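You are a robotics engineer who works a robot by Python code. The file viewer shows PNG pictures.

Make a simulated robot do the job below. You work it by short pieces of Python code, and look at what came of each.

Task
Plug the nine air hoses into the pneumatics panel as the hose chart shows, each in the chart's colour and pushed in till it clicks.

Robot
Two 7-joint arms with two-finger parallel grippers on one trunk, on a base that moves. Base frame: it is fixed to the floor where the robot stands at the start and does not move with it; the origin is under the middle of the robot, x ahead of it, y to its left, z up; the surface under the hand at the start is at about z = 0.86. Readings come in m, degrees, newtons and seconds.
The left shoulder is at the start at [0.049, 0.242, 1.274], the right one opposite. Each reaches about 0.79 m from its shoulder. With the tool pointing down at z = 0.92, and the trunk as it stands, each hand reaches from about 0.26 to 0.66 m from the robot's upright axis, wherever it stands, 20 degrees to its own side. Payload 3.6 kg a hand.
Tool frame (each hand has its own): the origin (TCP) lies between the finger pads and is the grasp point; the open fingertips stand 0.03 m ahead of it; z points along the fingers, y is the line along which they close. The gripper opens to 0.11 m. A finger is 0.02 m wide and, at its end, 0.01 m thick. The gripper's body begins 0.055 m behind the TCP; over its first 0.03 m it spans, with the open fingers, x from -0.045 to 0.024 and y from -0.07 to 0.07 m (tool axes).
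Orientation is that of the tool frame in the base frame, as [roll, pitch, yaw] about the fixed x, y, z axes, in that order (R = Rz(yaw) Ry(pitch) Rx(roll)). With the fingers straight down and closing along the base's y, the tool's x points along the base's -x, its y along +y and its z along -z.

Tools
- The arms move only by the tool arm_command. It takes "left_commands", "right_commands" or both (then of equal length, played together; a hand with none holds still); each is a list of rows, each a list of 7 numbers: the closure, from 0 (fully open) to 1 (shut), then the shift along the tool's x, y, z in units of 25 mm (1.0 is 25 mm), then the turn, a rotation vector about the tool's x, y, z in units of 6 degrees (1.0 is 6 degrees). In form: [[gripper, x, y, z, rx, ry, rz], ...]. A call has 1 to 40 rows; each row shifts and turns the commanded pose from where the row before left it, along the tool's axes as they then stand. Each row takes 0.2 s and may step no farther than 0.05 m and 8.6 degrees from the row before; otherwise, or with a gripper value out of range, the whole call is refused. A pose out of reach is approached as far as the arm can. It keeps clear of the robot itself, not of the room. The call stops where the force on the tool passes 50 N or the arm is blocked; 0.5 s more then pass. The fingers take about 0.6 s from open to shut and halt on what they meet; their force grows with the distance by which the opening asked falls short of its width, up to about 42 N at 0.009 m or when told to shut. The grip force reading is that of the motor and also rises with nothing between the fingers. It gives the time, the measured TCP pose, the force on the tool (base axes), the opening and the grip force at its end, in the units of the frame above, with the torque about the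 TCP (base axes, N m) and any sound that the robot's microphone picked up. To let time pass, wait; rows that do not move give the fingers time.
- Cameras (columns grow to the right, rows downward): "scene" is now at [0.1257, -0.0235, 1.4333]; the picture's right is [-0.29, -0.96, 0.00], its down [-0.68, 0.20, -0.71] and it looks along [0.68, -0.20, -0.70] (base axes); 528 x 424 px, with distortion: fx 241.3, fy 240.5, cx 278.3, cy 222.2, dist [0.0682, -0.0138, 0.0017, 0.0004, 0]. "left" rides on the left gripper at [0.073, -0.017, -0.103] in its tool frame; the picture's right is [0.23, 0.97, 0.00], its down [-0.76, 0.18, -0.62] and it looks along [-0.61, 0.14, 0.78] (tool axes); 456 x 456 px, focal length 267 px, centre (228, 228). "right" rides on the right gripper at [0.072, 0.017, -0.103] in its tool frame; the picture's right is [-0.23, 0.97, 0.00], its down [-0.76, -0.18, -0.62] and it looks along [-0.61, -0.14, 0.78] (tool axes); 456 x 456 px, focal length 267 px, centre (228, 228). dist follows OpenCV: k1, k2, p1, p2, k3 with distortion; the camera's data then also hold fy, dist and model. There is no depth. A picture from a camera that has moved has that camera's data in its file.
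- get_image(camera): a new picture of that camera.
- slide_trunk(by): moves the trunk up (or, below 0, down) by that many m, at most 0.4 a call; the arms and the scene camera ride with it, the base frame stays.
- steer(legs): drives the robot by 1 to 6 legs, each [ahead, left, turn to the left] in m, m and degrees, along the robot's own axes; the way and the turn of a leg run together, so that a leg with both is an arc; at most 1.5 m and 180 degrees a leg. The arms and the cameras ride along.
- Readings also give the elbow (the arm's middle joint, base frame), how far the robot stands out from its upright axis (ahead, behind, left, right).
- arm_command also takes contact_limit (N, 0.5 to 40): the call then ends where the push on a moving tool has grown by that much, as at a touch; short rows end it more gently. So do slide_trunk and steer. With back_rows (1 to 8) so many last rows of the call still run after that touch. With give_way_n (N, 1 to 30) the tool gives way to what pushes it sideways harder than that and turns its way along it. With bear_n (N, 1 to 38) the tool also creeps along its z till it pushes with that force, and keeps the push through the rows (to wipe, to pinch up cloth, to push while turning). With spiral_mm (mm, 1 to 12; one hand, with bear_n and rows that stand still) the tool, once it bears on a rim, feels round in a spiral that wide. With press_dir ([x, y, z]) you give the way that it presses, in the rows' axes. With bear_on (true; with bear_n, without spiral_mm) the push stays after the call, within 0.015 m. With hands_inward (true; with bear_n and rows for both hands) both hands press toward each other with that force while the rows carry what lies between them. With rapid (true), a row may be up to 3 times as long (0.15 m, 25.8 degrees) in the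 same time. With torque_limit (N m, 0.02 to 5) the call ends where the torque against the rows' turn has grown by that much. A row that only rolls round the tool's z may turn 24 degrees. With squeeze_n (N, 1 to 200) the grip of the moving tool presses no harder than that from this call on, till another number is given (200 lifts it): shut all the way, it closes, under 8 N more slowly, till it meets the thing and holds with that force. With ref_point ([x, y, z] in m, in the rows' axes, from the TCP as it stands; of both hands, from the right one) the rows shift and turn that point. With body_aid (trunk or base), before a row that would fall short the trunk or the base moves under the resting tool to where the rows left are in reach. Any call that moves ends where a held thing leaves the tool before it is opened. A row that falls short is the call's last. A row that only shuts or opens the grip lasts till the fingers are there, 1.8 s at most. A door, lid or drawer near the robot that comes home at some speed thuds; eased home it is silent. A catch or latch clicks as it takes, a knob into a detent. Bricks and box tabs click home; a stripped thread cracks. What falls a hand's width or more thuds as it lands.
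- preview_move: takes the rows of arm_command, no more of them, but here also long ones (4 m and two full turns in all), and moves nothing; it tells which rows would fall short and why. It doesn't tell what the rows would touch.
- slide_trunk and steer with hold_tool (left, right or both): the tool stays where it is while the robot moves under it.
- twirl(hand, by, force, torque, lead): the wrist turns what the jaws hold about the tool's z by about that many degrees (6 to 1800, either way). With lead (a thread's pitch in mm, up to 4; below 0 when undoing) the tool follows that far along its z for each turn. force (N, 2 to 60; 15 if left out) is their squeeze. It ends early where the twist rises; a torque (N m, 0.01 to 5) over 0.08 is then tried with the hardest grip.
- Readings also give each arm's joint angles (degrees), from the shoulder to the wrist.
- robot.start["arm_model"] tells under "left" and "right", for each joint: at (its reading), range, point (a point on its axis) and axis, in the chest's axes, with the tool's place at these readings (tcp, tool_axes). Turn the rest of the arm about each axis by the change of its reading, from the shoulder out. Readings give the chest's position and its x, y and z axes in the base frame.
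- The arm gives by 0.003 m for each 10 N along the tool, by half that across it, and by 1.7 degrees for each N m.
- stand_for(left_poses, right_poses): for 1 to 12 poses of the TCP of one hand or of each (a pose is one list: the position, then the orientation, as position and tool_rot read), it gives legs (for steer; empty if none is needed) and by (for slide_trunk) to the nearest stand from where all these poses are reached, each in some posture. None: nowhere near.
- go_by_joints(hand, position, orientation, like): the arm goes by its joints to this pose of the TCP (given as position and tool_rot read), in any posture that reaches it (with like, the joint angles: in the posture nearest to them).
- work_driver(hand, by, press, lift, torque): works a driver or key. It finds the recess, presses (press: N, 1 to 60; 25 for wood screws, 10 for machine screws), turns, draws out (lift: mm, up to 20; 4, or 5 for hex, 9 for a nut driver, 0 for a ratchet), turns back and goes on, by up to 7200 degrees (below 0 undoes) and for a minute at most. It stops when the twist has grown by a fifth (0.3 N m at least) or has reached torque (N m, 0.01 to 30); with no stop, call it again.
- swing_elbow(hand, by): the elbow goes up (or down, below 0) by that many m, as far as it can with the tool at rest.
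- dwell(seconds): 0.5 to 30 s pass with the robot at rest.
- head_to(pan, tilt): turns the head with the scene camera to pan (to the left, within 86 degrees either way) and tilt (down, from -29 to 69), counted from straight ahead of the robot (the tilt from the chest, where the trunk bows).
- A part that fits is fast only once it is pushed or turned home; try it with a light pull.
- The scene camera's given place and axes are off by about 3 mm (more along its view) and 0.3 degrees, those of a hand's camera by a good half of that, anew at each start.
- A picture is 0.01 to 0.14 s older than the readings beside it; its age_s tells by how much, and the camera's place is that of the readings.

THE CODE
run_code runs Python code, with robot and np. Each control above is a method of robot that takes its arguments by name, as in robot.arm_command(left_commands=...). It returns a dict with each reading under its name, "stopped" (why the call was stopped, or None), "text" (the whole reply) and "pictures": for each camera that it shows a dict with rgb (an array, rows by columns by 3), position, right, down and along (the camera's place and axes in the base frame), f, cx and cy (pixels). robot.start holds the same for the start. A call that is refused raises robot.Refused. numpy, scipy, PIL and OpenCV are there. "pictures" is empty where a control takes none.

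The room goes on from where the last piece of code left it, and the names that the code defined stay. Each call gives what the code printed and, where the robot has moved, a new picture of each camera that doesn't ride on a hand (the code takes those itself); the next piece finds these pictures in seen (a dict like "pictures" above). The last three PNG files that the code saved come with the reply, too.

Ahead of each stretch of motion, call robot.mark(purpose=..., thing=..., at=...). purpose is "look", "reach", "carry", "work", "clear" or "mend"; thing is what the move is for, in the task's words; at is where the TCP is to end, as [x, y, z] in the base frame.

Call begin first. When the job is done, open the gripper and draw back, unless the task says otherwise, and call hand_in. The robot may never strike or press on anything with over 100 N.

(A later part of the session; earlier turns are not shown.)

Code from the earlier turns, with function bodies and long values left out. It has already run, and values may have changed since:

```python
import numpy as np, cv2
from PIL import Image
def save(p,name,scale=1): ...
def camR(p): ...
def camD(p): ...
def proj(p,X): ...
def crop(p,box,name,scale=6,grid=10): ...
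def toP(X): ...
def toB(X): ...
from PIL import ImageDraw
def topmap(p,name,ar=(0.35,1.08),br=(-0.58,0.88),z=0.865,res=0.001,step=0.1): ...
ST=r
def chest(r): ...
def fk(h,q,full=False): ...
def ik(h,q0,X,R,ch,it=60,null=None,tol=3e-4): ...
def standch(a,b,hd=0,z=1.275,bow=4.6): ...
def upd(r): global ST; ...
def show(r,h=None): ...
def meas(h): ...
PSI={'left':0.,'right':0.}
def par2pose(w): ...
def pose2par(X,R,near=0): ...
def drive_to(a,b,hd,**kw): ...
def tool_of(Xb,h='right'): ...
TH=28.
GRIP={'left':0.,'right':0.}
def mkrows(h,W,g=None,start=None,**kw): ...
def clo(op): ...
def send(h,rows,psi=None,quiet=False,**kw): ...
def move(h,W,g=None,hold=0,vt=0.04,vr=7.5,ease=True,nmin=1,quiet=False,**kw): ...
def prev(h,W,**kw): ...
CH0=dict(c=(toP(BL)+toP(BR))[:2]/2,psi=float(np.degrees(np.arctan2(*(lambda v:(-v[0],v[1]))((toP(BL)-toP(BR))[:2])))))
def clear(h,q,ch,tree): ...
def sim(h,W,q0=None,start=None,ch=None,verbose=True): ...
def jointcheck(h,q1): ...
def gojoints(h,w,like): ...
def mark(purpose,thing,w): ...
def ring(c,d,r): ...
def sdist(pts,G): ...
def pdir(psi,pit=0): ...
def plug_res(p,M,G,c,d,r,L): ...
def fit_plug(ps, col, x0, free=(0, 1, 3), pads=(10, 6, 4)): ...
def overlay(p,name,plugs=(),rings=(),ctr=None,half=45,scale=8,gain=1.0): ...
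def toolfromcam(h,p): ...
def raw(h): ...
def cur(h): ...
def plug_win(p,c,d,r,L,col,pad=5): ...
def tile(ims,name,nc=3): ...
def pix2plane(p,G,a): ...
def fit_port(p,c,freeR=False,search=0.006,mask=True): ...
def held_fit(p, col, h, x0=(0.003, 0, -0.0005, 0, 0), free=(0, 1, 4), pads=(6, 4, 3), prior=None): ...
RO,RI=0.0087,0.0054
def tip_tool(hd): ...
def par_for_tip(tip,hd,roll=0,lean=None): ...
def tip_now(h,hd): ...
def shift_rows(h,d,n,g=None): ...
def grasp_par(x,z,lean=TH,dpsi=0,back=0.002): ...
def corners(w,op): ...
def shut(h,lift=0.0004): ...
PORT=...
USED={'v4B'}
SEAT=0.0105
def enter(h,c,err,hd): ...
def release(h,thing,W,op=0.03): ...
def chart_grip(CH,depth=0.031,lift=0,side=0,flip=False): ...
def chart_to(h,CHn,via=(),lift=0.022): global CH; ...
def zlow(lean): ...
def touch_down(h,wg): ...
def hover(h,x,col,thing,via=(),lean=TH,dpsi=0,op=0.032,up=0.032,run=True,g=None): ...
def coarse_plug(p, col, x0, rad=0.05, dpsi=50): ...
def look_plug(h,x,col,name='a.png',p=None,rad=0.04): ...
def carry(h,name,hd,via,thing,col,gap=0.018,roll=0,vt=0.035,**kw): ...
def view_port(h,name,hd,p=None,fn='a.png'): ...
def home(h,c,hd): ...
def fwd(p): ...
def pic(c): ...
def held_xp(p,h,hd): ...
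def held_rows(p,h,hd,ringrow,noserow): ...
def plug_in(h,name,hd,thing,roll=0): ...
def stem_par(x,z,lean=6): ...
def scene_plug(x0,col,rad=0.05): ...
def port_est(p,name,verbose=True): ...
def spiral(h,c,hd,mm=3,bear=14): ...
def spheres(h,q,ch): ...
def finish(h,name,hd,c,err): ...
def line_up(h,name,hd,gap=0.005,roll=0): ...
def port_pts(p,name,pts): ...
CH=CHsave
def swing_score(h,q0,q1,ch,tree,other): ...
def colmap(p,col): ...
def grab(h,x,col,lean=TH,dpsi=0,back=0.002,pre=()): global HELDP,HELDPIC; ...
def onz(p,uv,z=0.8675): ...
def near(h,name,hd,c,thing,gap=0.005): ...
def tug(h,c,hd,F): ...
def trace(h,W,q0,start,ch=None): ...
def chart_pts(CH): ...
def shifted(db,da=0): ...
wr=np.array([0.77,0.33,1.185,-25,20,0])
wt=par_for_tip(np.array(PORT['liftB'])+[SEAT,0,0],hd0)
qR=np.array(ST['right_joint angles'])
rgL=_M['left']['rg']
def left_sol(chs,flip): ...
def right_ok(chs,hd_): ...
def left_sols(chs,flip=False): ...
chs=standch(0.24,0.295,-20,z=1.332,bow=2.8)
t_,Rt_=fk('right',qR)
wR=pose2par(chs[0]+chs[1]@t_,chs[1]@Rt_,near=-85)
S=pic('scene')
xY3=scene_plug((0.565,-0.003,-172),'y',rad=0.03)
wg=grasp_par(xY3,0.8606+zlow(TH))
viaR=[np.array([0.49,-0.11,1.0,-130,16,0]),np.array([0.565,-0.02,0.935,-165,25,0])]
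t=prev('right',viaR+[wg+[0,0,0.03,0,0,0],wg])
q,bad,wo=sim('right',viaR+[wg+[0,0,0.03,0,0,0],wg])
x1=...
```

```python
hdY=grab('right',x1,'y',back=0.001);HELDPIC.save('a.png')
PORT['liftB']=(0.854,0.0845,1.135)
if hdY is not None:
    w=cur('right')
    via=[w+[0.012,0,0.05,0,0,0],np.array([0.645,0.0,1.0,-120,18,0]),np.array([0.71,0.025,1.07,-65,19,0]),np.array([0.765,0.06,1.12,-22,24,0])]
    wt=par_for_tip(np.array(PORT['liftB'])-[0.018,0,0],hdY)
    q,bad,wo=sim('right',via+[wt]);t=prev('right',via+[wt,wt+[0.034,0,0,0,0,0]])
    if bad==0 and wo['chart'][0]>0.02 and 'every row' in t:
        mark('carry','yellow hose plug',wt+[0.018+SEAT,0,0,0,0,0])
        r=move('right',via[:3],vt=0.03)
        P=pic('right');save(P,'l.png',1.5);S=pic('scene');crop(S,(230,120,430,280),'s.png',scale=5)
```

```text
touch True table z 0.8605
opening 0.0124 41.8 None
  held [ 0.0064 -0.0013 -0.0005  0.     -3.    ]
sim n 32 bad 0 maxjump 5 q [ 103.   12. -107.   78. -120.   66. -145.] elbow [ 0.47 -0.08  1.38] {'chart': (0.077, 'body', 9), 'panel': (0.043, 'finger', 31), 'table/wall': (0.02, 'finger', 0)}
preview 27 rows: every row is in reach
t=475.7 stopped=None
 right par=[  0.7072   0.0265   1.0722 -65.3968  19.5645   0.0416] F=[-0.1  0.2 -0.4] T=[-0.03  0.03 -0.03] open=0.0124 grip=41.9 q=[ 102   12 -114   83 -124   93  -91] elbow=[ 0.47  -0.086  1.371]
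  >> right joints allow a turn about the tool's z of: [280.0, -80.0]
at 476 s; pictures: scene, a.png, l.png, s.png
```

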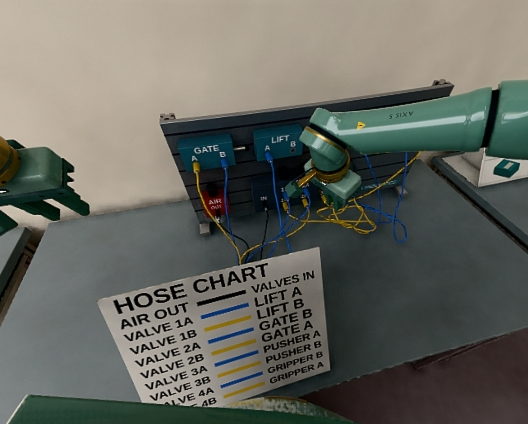

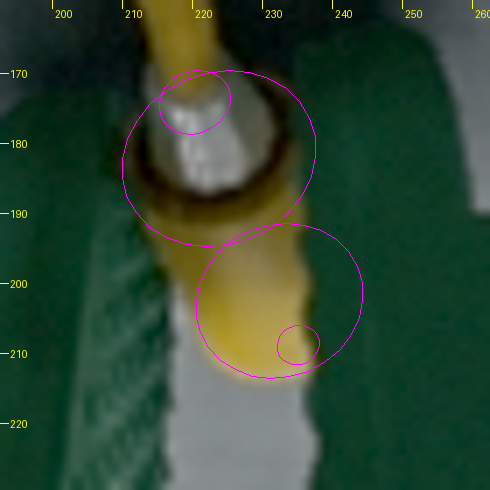

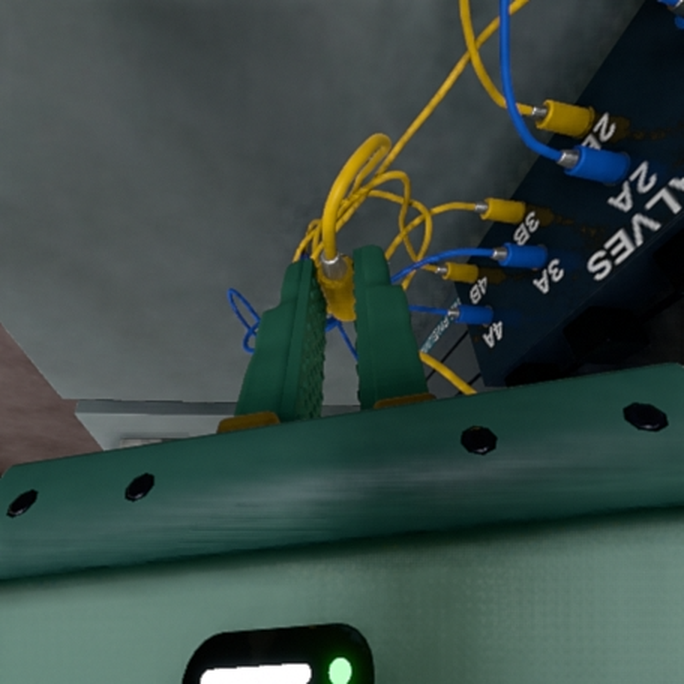

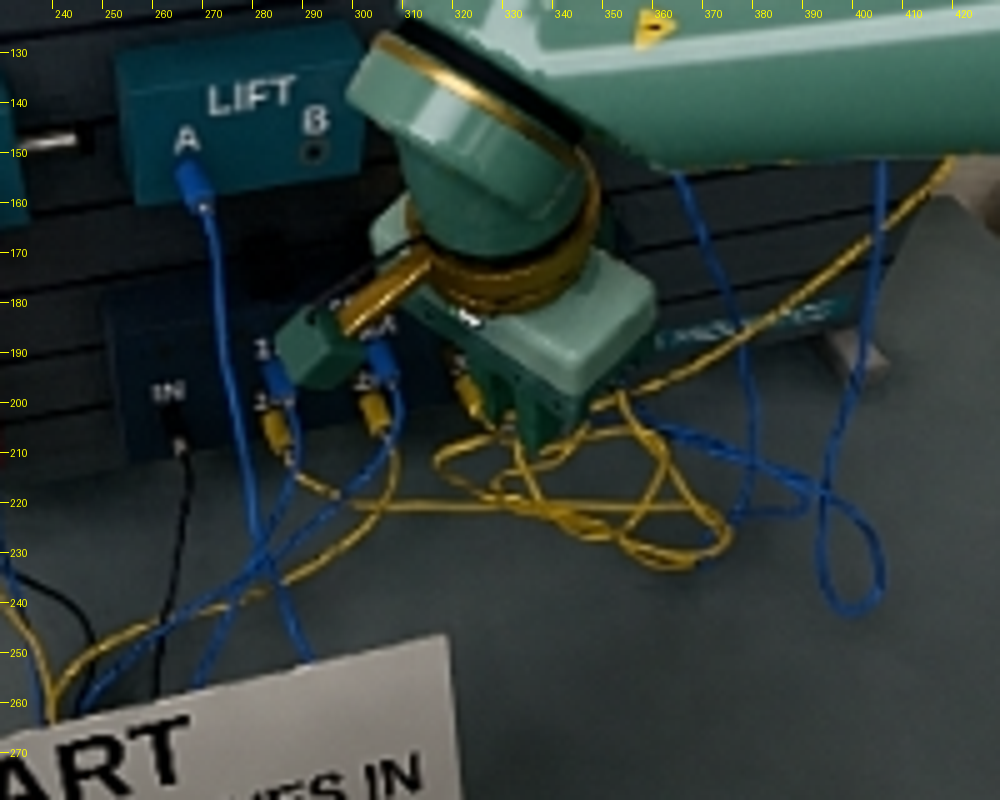

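```python
P=carry('right','liftB',hdY,via[3:],'yellow hose plug','y',vt=0.022)
c=port_est(P,'liftB',verbose=False)
tile([overlay(P,None,[held_xp(P,'right',hdY)],[(c,RO),(c,0.003)],ctr=(228,200),half=35,scale=9,gain=1.6),Image.fromarray(P['rgb']).resize((630,630))],'a.png')
S=pic('scene');crop(S,(230,120,430,280),'s.png',scale=5)
```

```text
sim n 14 bad 0 maxjump 9 q [ 101.    7. -107.   67. -116.   65. -152.] elbow [ 0.48 -0.06  1.37] {'chart': (0.097, 'cam', 2), 'panel': (0.015, 'finger', 13), 'table/wall': (0.2, 'finger', 13)}
t=478.0 stopped=None
 right par=[ 0.8102  0.0861  1.134   0.2964 31.1067 -0.0552] F=[-0.5 -0.4 -0.5] T=[ 0.02 -0.02 -0.01] open=0.0124 grip=41.6 q=[ 103   12 -108   78 -119   65 -145] elbow=[ 0.47  -0.082  1.381]
  >> right joints allow a turn about the tool's z of: [340.0, -30.0]
  rings: liftB [-3.1 -0.3] 0.89 194 -> [ 0.  -3.1 -0.3]
  held now (array([ 0.0059, -0.0011, -0.0005,  0.    ,  0.1348]), 0.115)
at 479 s; pictures: scene, a.png, s.png
```

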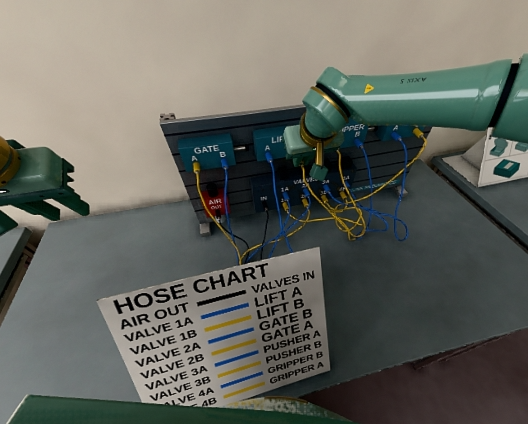

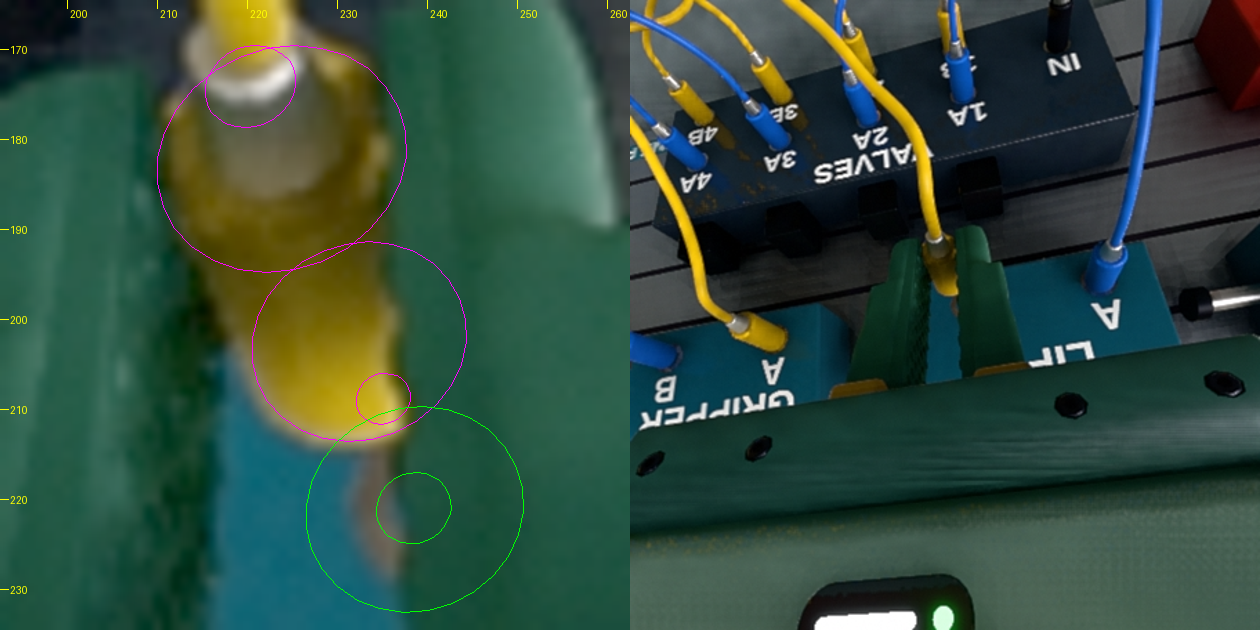

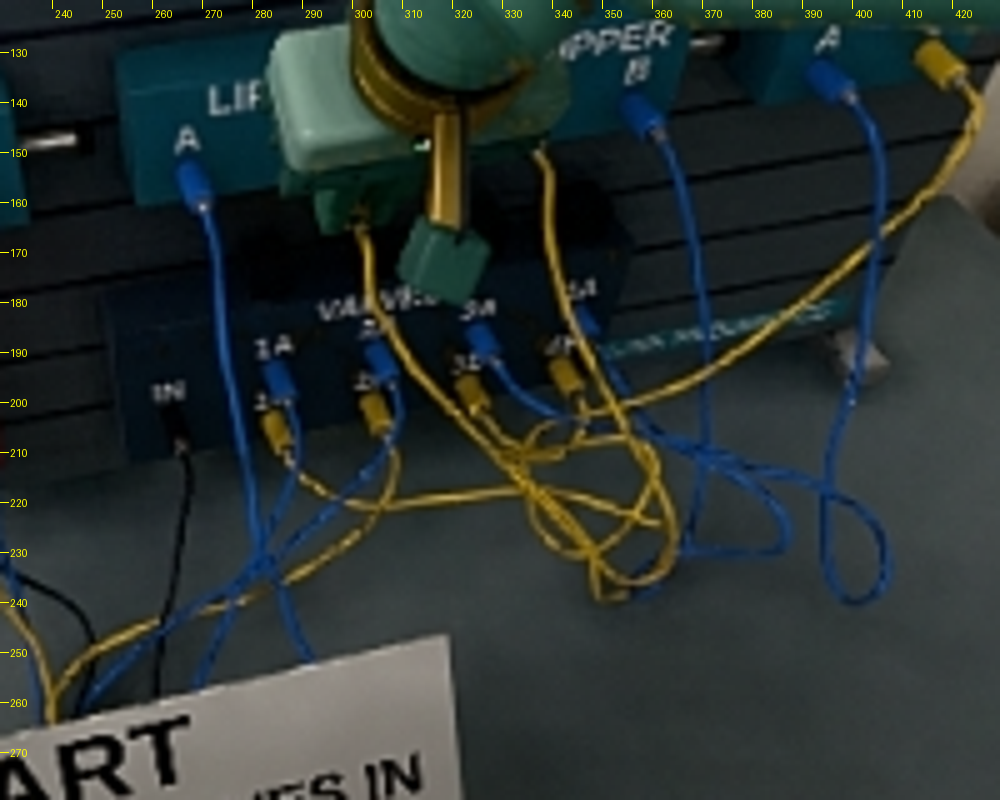

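```python
hd=held_rows(P,'right',hdY,176.2,214.0)
c=port_pts(P,'liftB',[(232.6,215),(231.5,218),(231.4,221.5),(232.8,225.5),(235.8,228.8)])
P=near('right','liftB',hd,c,'yellow hose plug into LIFT B',gap=0.006)
```

```text
held [ 0.0059 -0.0013 -0.0005  0.      0.0432]
  edge fit [ 0.5 -0.8]
  rings: liftB [1.5 0.3] 0.76 187 -> [0.  1.5 0.3]
err [ 7.3521 -1.191   0.8918]
at 480 s; pictures: scene, a.png
```

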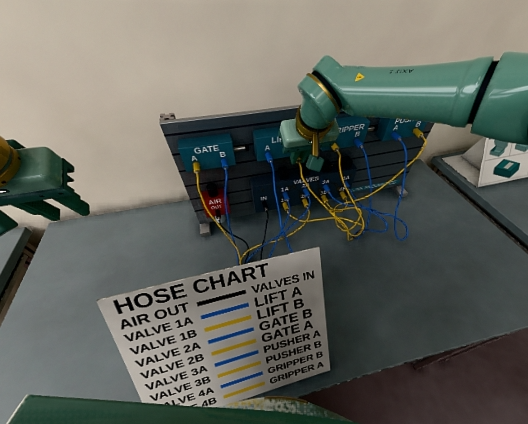

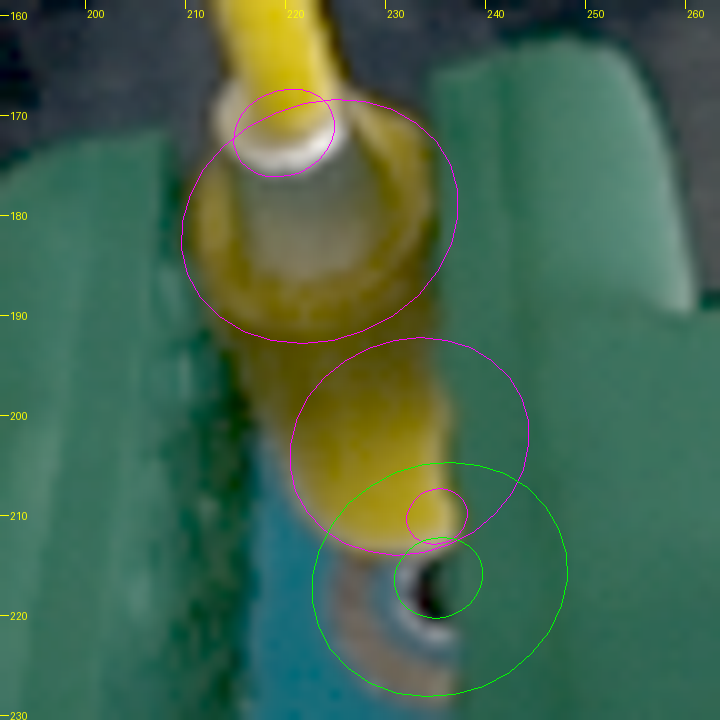

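```python
c=np.array(PORT['liftB'])+[0,0.0015,0.0001];err=c-tip_now('right',hd);print(err*1000)
ok=finish('right','liftB',hd,c,err);print(ok,len(USED))
P=pic('right');save(P,'l.png',1.5)
```

```text
[ 7.3521 -0.2146  1.7971]
  entered mm 3.0 F [-0.5  0.5 -1.7] False None
  home mm 12.4 F [-8.9 -0.5 -4. ] heard snap
  tug F [ 6.   0.7 -3.3] moved mm -0.0 heard None
True 18
at 484 s; pictures: scene, l.png
```

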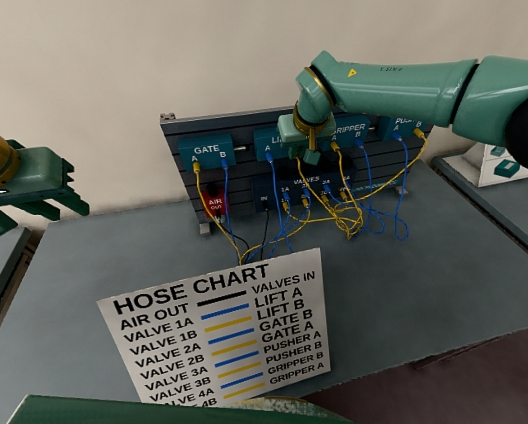

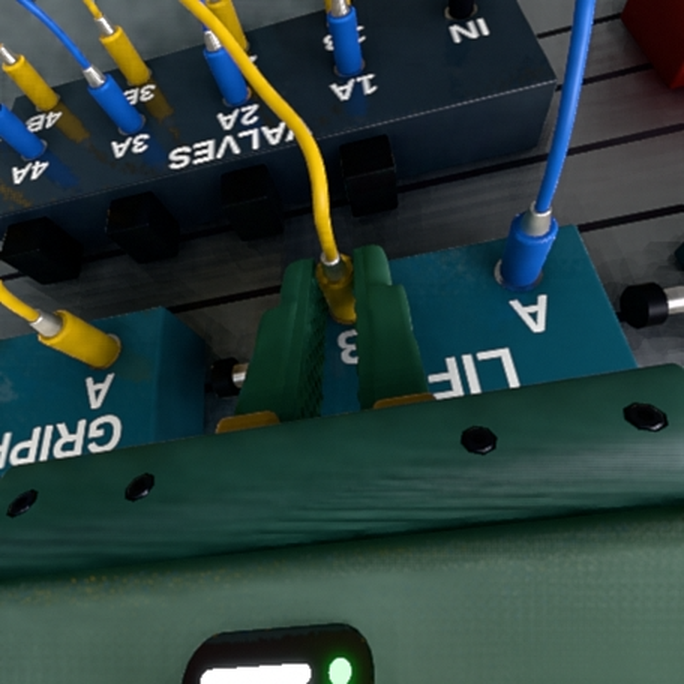

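```python
W=[np.array([0.75,0.05,1.19,-5,18,0]),np.array([0.655,-0.03,1.16,-10,2,0])]
q,bad,wo=sim('right',[cur('right')+[-0.015,0,0.03,0,0,0]]+W);t=prev('right',W)
if bad==0 and wo['chart'][0]>0.03 and 'every row' in t:
    r=release('right','yellow hose plug',W)
    R1=pic('right');save(R1,'l.png',2);S=pic('scene');save(S,'s.png',2)
    im=topmap(R1,None,ar=(0.45,0.95),br=(-0.3,0.5),res=0.0008,step=0.05)
    def drawchart(im,CHx,ar,br,res,col):
        t=np.radians(CHx['psi']);n=np.array([np.cos(t),np.sin(t)]);u=np.array([-np.sin(t),np.cos(t)]);c=CHx['c']
        P_=[c+u*0.18,c-u*0.18,c-u*0.18+n*0.2,c+u*0.18+n*0.2,c+u*0.18]
        ImageDraw.Draw(im).line([((br[1]-p[1])/res,(ar[1]-p[0])/res) for p in P_],fill=col,width=2)
    drawchart(im,CH0,(0.45,0.95),(-0.3,0.5),0.0008,(255,0,255));drawchart(im,CH,(0.45,0.95),(-0.3,0.5),0.0008,(0,255,0));im.save('t.png')
```

```text
sim n 10 bad 0 maxjump 6 q [ 114.   31. -114.   91. -100.   91. -163.] elbow [ 0.4  -0.16  1.43] {'chart': (0.156, 'cam', 0), 'panel': (0.015, 'finger', 0), 'table/wall': (0.2, 'finger', 0)}
preview 7 rows: every row is in reach
t=487.0 stopped=None
 right par=[  0.6565  -0.0303   1.1603 -10.0141   2.203    0.2111] F=[ 0.1  0.1 -0.5] T=[-0.03 -0.03  0.01] open=0.0304 grip=0.1 q=[ 114   31 -112   90 -100   92 -164] elbow=[ 0.395 -0.164  1.425]
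  >> right joints allow a turn about the tool's z of: [360.0, 0.0]
at 487 s; pictures: scene, l.png, s.png, t.png
```

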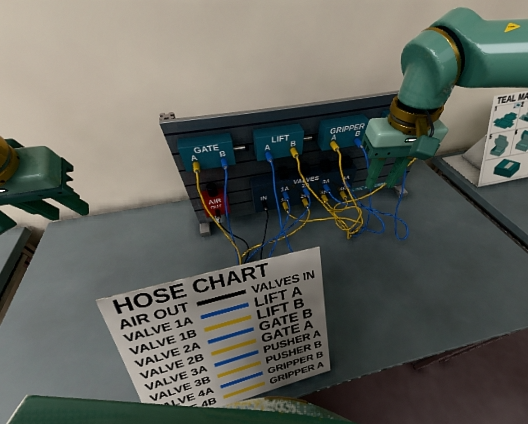

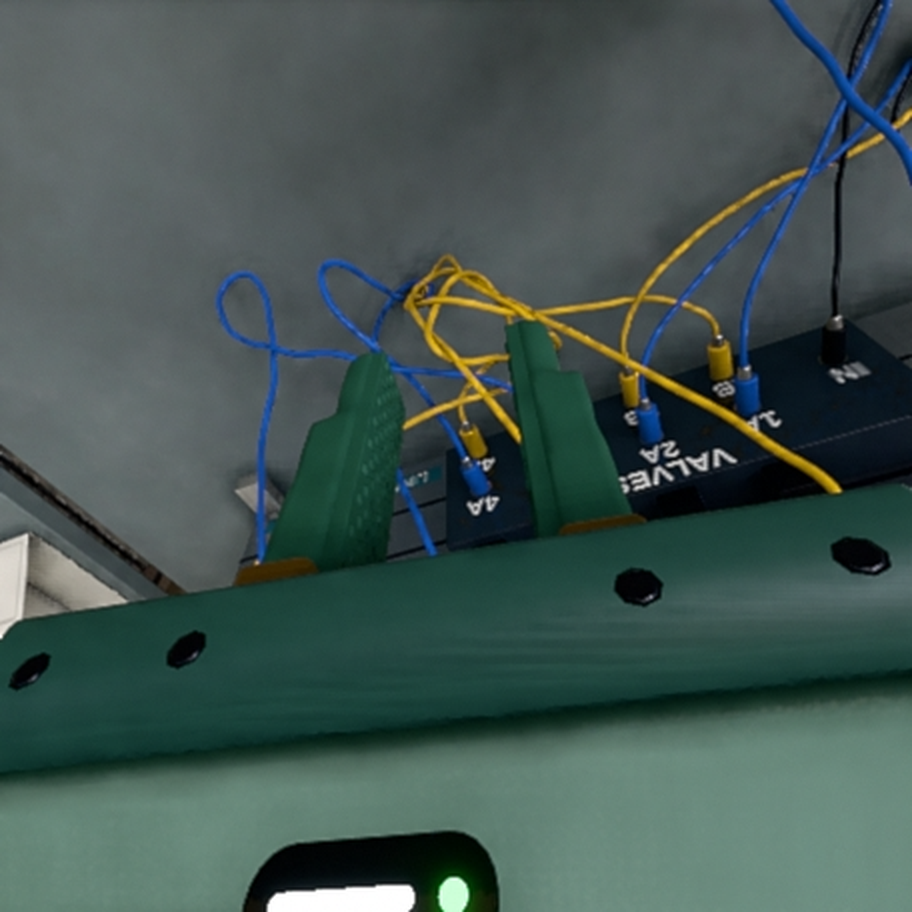

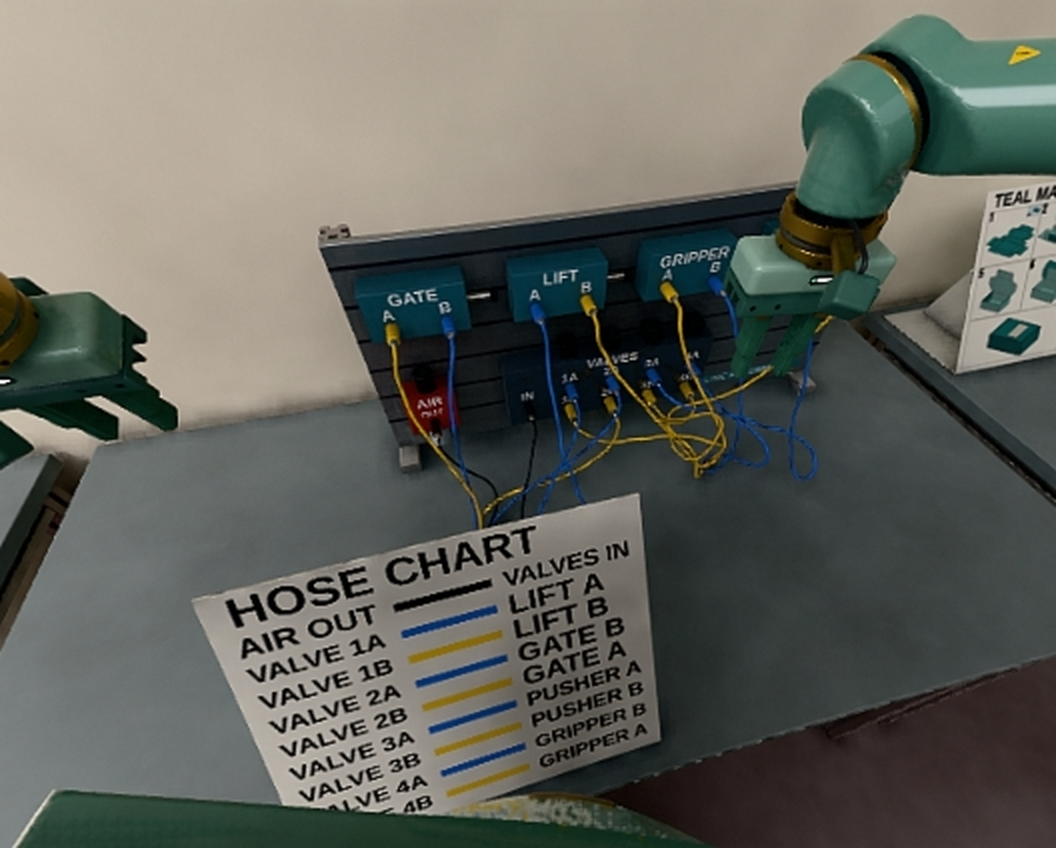

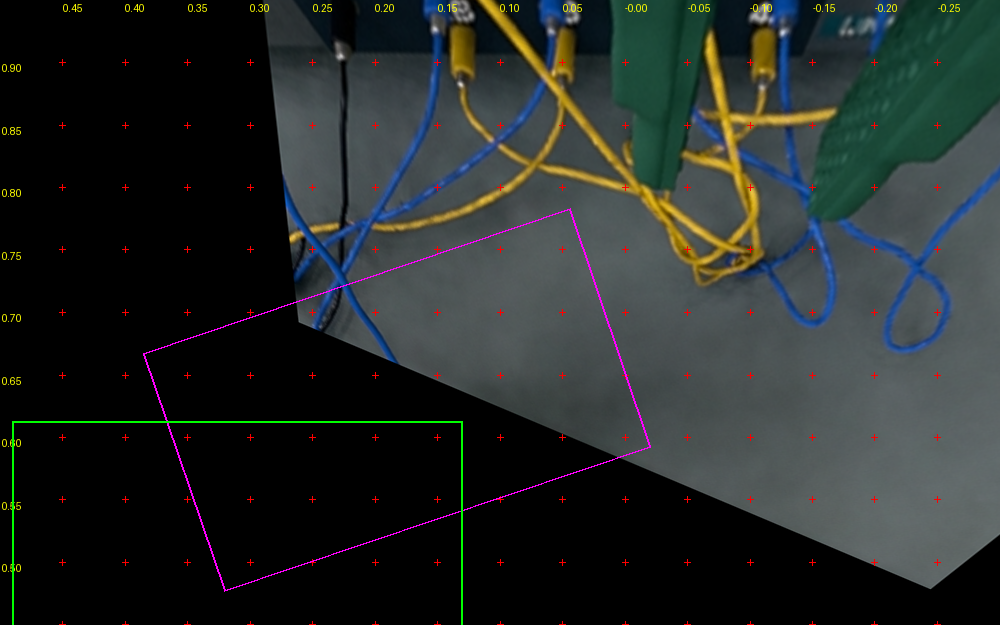

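```python
def unproj(p,uv,z):
    uv=np.atleast_2d(np.array(uv,float));K=np.array([[p['f'],0,p['cx']],[0,p.get('fy',p['f']),p['cy']],[0,0,1]])
    xy=cv2.undistortPoints(uv.reshape(-1,1,2),K,np.array(camD(p),float)).reshape(-1,2);d=np.c_[xy,np.ones(len(xy))]@camR(p).T
    return toP(p['position']+d*((z-p['position'][2])/d[:,2])[:,None])
def chart_corners(CHx):
    t=np.radians(CHx['psi']);n=np.array([np.cos(t),np.sin(t),0]);u=np.array([-np.sin(t),np.cos(t),0]);c=np.r_[CHx['c'],0.8605];s=0.5*n+[0,0,0.866]
    return np.array([c+u*0.18,c+u*0.18+s*0.3,c-u*0.18+s*0.3,c-u*0.18])
def chart_over(p,CHx,name,scale=3):
    im=Image.fromarray(p['rgb']).resize((p['rgb'].shape[1]*scale,p['rgb'].shape[0]*scale),Image.BICUBIC);uv=(proj(p,toB(chart_corners(CHx)))+0.5)*scale
    ImageDraw.Draw(im).line([tuple(v) for v in uv]+[tuple(uv[0])],fill=(255,0,255));im.save(name)
chart_over(S,CH,'s.png',2)
print(unproj(S,[(97,299),(319.7,246.5)],1.12),unproj(S,[(330,370)],0.862))
pre=chart_grip(CH,-0.035);print(pre,cur('left'))
WL=[np.array([0.655,0.42,1.215,-45,10,-13]),chart_grip(CH,-0.06),pre]
q,bad,wo=sim('left',WL);prev('left',WL)
CHv=[dict(c=np.array([0.445,0.21]),psi=7),dict(c=np.array([0.485,0.145]),psi=16.5),CH0]
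WC=[chart_grip(CH)]+[chart_grip(x) for x in CHv]+[chart_grip(CH0,-0.05)]
trace('left',WC,q,pre);prev('left',WL+WC)
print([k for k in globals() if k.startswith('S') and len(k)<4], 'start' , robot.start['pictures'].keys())
chart_over(robot.start['pictures']['scene'],CH0,'t.png',2)
```

```text
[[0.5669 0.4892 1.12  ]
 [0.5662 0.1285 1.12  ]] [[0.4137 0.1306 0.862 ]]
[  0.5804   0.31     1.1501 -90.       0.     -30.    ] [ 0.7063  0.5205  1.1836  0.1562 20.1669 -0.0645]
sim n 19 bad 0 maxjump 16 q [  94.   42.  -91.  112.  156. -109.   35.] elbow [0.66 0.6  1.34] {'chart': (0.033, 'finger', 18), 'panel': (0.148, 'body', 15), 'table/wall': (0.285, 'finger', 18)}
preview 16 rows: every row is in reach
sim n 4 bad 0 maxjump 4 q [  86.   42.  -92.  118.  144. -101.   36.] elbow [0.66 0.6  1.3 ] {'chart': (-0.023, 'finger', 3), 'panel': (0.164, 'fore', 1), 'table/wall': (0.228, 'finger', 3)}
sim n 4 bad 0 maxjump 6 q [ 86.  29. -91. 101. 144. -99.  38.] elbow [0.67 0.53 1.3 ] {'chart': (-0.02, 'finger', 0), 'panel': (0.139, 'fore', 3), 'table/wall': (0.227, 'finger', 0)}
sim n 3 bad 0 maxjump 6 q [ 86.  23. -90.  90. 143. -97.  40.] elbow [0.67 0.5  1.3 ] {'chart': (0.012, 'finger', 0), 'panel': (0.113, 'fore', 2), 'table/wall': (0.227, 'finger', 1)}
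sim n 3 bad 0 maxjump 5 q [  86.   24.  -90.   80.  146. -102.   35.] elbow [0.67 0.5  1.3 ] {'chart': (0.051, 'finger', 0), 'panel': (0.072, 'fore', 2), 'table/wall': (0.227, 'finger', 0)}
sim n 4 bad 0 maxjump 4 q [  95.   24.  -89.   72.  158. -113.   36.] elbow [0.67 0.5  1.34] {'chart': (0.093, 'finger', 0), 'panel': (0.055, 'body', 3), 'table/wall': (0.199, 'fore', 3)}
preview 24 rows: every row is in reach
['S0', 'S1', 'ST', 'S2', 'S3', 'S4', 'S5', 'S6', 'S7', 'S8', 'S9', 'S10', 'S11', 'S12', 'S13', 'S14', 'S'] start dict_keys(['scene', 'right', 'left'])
at 487 s; pictures: scene, s.png, t.png
```

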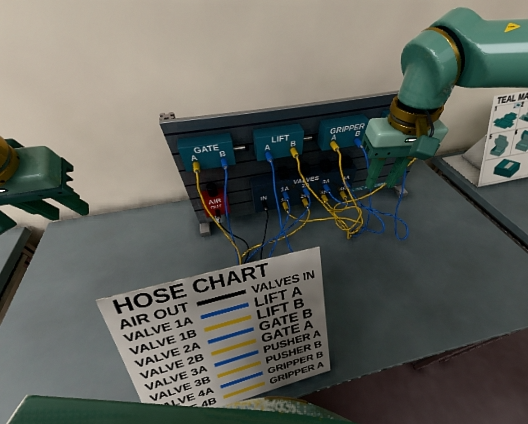

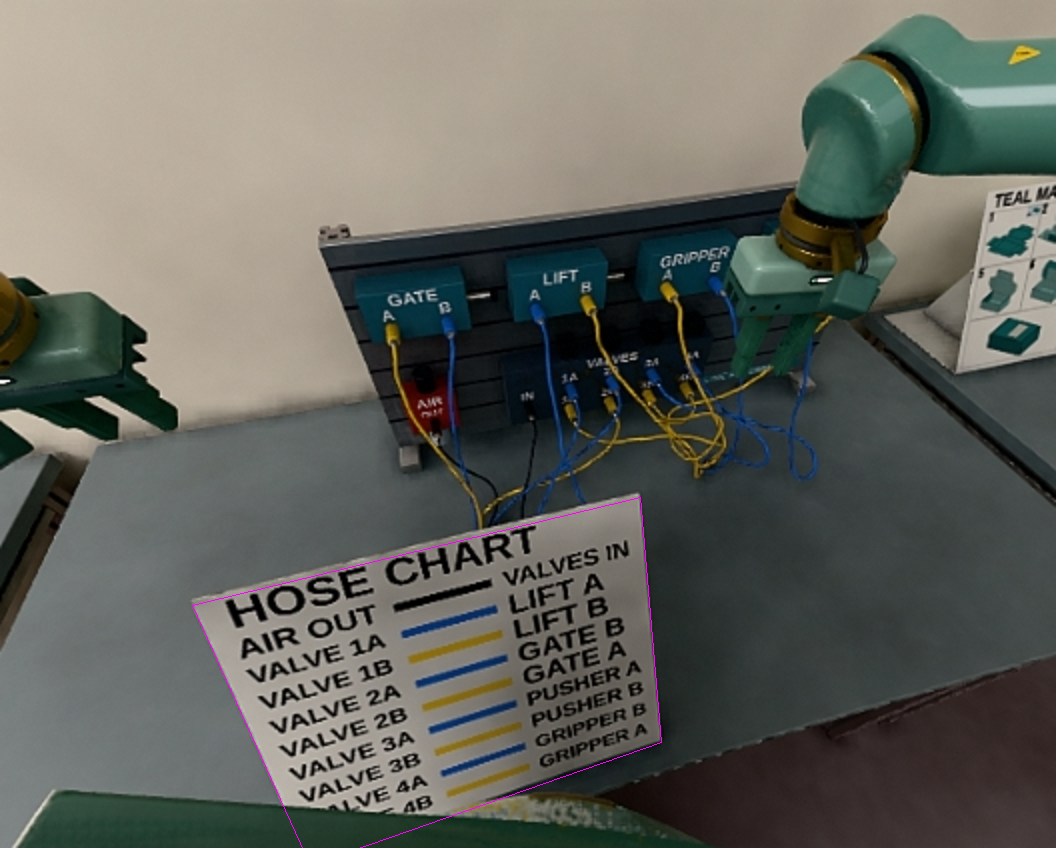

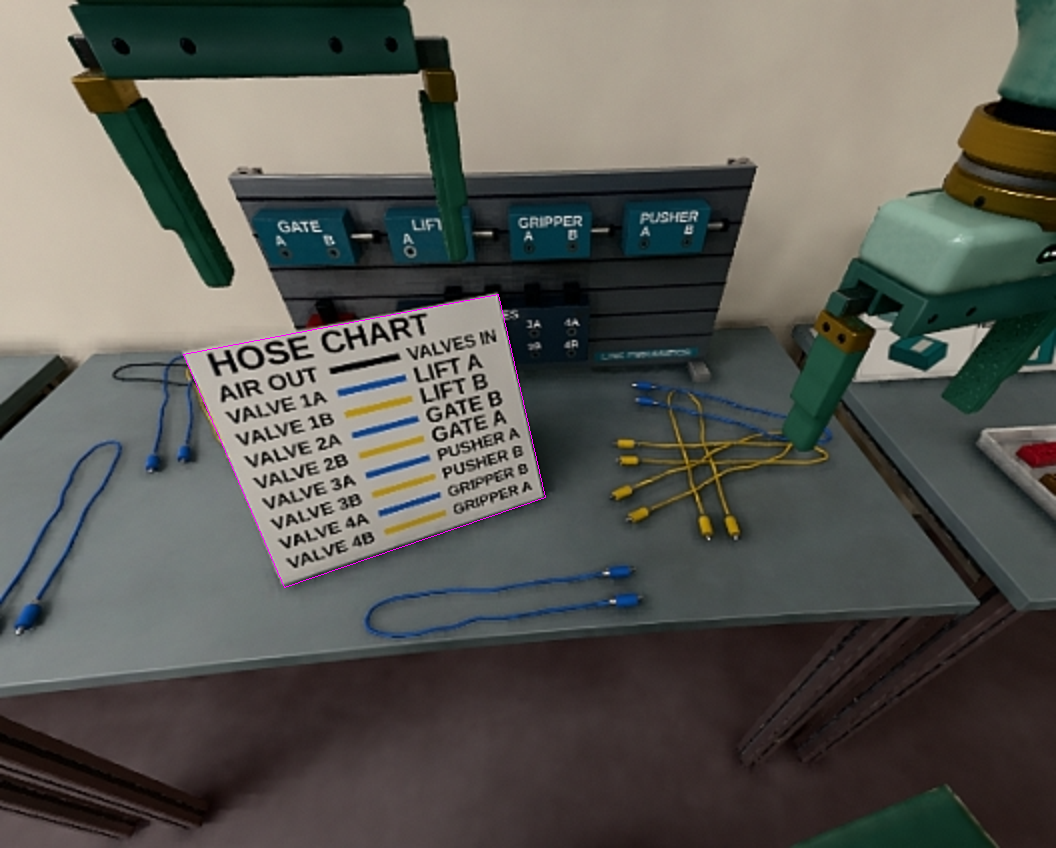

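```python
WR=[np.array([0.56,-0.13,1.15,-35,2,0]),np.array([0.44,-0.22,1.10,-70,2,0])]
q,bad,wo=sim('right',WR)
rl,Ql=mkrows('left',WL,clo(0.04));rr,Qr=mkrows('right',WR,clo(0.06),nmin=len(rl))
n=max(len(rl),len(rr));rl+=[[rl[-1][0],0,0,0,0,0,0]]*(n-len(rl));rr+=[[rr[-1][0],0,0,0,0,0,0]]*(n-len(rr))
t=robot.preview_move(left_commands=rl,right_commands=rr)['text'];print(n,t)
if bad==0 and 'every row' in t:
    mark('reach','hose chart',chart_grip(CH))
    r=upd(robot.arm_command(left_commands=rl,right_commands=rr));GRIP['left']=rl[-1][0];GRIP['right']=rr[-1][0];PSI['left']=-90;PSI['right']=-70
    show(r,'left');show(r,'right')
    L=pic('left');save(L,'l.png',2);S=pic('scene');save(S,'s.png',2)
    im=topmap(L,None,ar=(0.45,0.95),br=(-0.3,0.5),res=0.0008,step=0.05)
    drawchart(im,CH0,(0.45,0.95),(-0.3,0.5),0.0008,(255,0,255));drawchart(im,CH,(0.45,0.95),(-0.3,0.5),0.0008,(0,255,0));im.save('t.png')
```

```text
sim n 12 bad 0 maxjump 5 q [ 123.   81. -126.  117. -121.   99. -126.] elbow [ 0.15 -0.25  1.35] {'chart': (0.174, 'finger', 0), 'panel': (0.19, 'body', 0), 'table/wall': (0.238, 'finger', 11)}
16 every row is in reach
t=490.6 stopped=None
 left par=[  0.5801   0.3104   1.1514 -89.7092  -0.0332 -30.0706] F=[-0.5 -0.4 -1. ] T=[0.01 0.01 0.  ] open=0.0405 grip=0.2 q=[  82   41  -76  112  157 -121   47] elbow=[0.659 0.599 1.296]
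  >> left joints allow a turn about the tool's z of: [230.0, -160.0]
  >> right joints allow a turn about the tool's z of: [300.0, -40.0]
t=490.6 stopped=None
 right par=[  0.4371  -0.2208   1.1017 -70.1496   2.1045   0.1369] F=[ 0.6 -0.4  0.2] T=[0.01 0.   0.01] open=0.0591 grip=0.0 q=[ 122   82 -125  117 -122  100 -127] elbow=[ 0.148 -0.251  1.352]
  >> left joints allow a turn about the tool's z of: [230.0, -160.0]
  >> right joints allow a turn about the tool's z of: [300.0, -40.0]
at 491 s; pictures: scene, l.png, s.png, t.png
```

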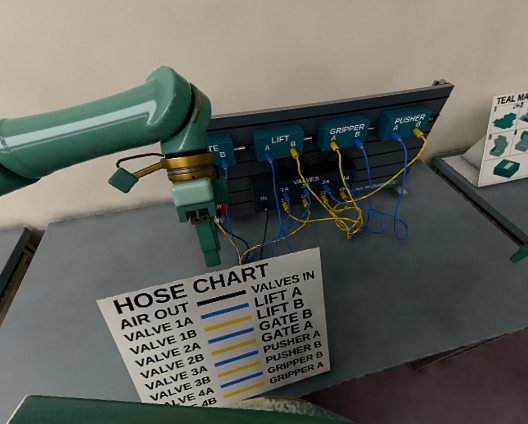

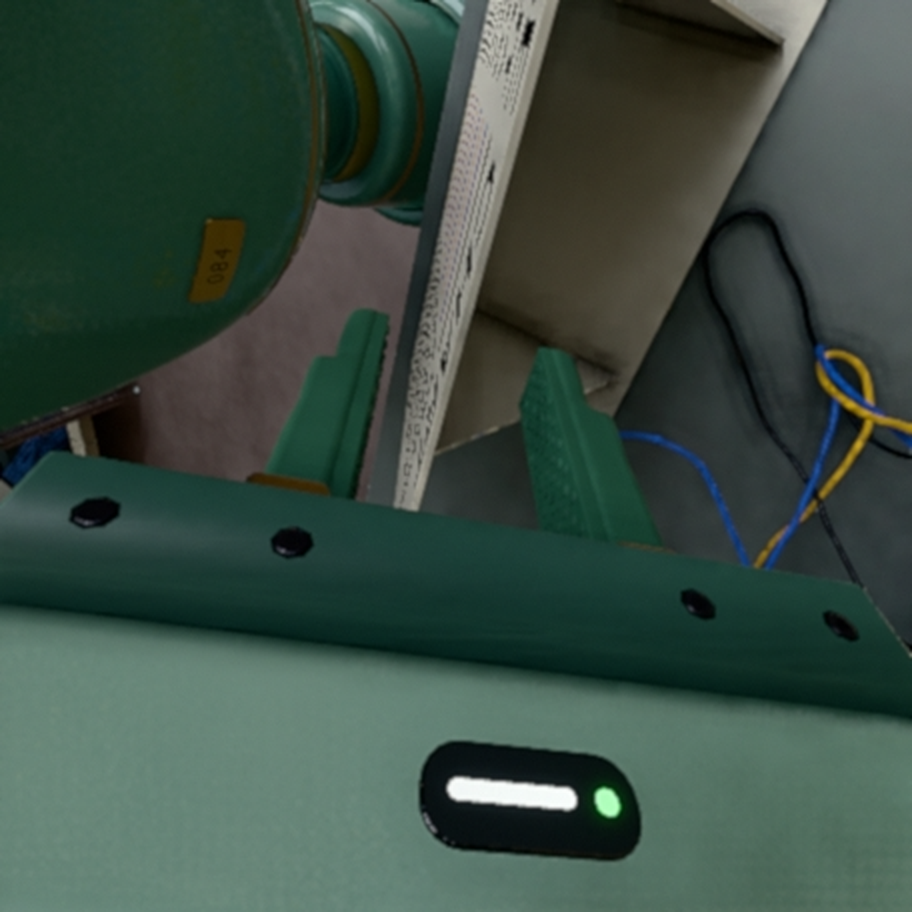

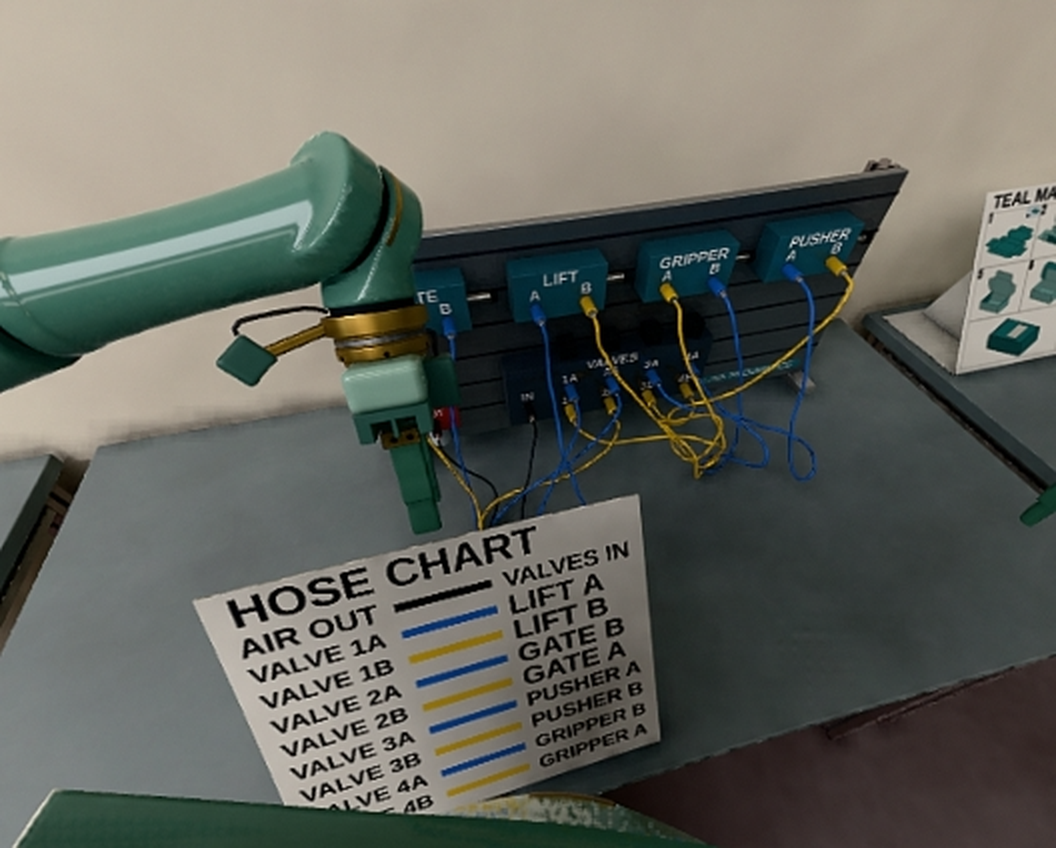

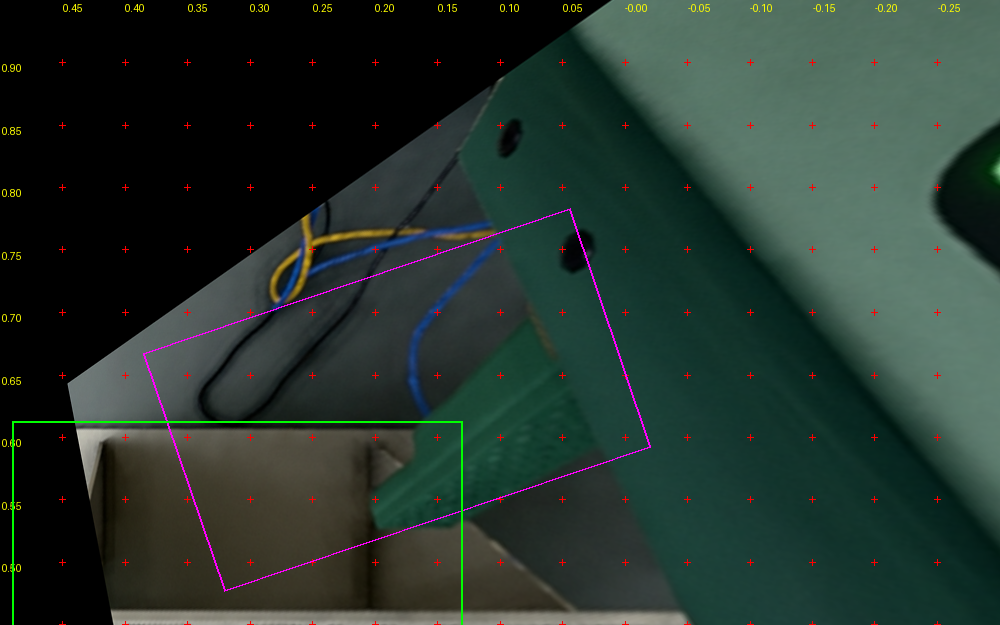

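```python
E=onz(L,[(267.5,5),(231.5,155),(212,232)],1.1195);print(E)
X,R=par2pose(cur('left'));print([(R.T@(toB(e)-X)).round(4) for e in E])
crop(L,(180,100,300,260),'a.png',scale=6)
```

```text
[[0.5617 0.3909 1.1195]
 [0.5633 0.3138 1.1195]
 [0.5638 0.247  1.1195]]
[array([0.0802, 0.0008, 0.0625]), array([0.0031, 0.0017, 0.0619]), array([-0.0637,  0.0018,  0.0618])]
at 491 s; pictures: a.png
```

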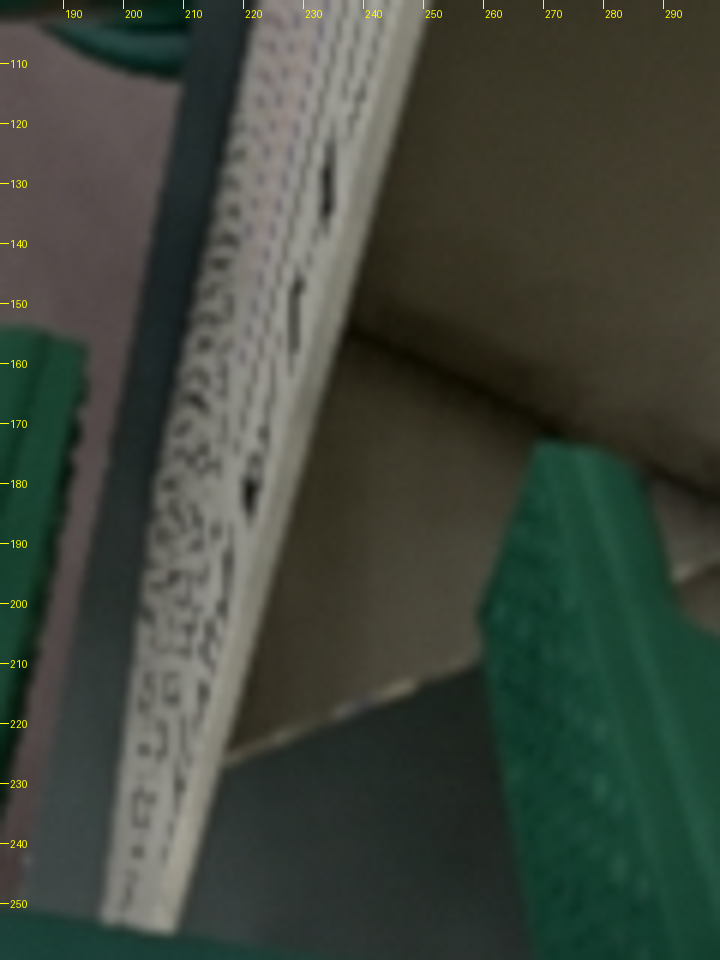

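```python
CH=dict(c=np.array([0.415,0.309]),psi=0.3)
r=move('left',[chart_grip(CH,-0.01),chart_grip(CH)],g=clo(0.022),vt=0.02,vr=4)
if not r['stopped']:
    r=send('left',[[1,0,0,0,0,0,0]]*2);pic('left');WCH=cur('left').copy();print(WCH,chart_grip(CH))
    S=pic('scene');chart_over(S,CH,'s.png',2)
```

```text
t=492.0 stopped=None
 left par=[  0.5503   0.3091   1.0926 -89.5914  -0.1535 -29.8964] F=[-0.4  0.3 -0.3] T=[0.02 0.   0.02] open=0.0225 grip=0.0 q=[  73   41  -77  117  145 -115   45] elbow=[0.651 0.595 1.253]
  >> left joints allow a turn about the tool's z of: [250.0, -180.0]
t=492.7 stopped=None
 left par=[  0.5508   0.309    1.0926 -89.8071   0.0776 -29.7964] F=[-0.7 -0.9  1.1] T=[ 0.08 -0.03 -0.05] open=0.0027 grip=42.3 q=[  73   41  -77  117  145 -115   45] elbow=[0.651 0.595 1.253]
  >> left joints allow a turn about the tool's z of: [250.0, -180.0]
[  0.549    0.3097   1.0945 -89.8342   0.0737 -29.9817] [  0.5504   0.3097   1.093  -89.7      0.     -30.    ]
at 493 s; pictures: scene, s.png
```

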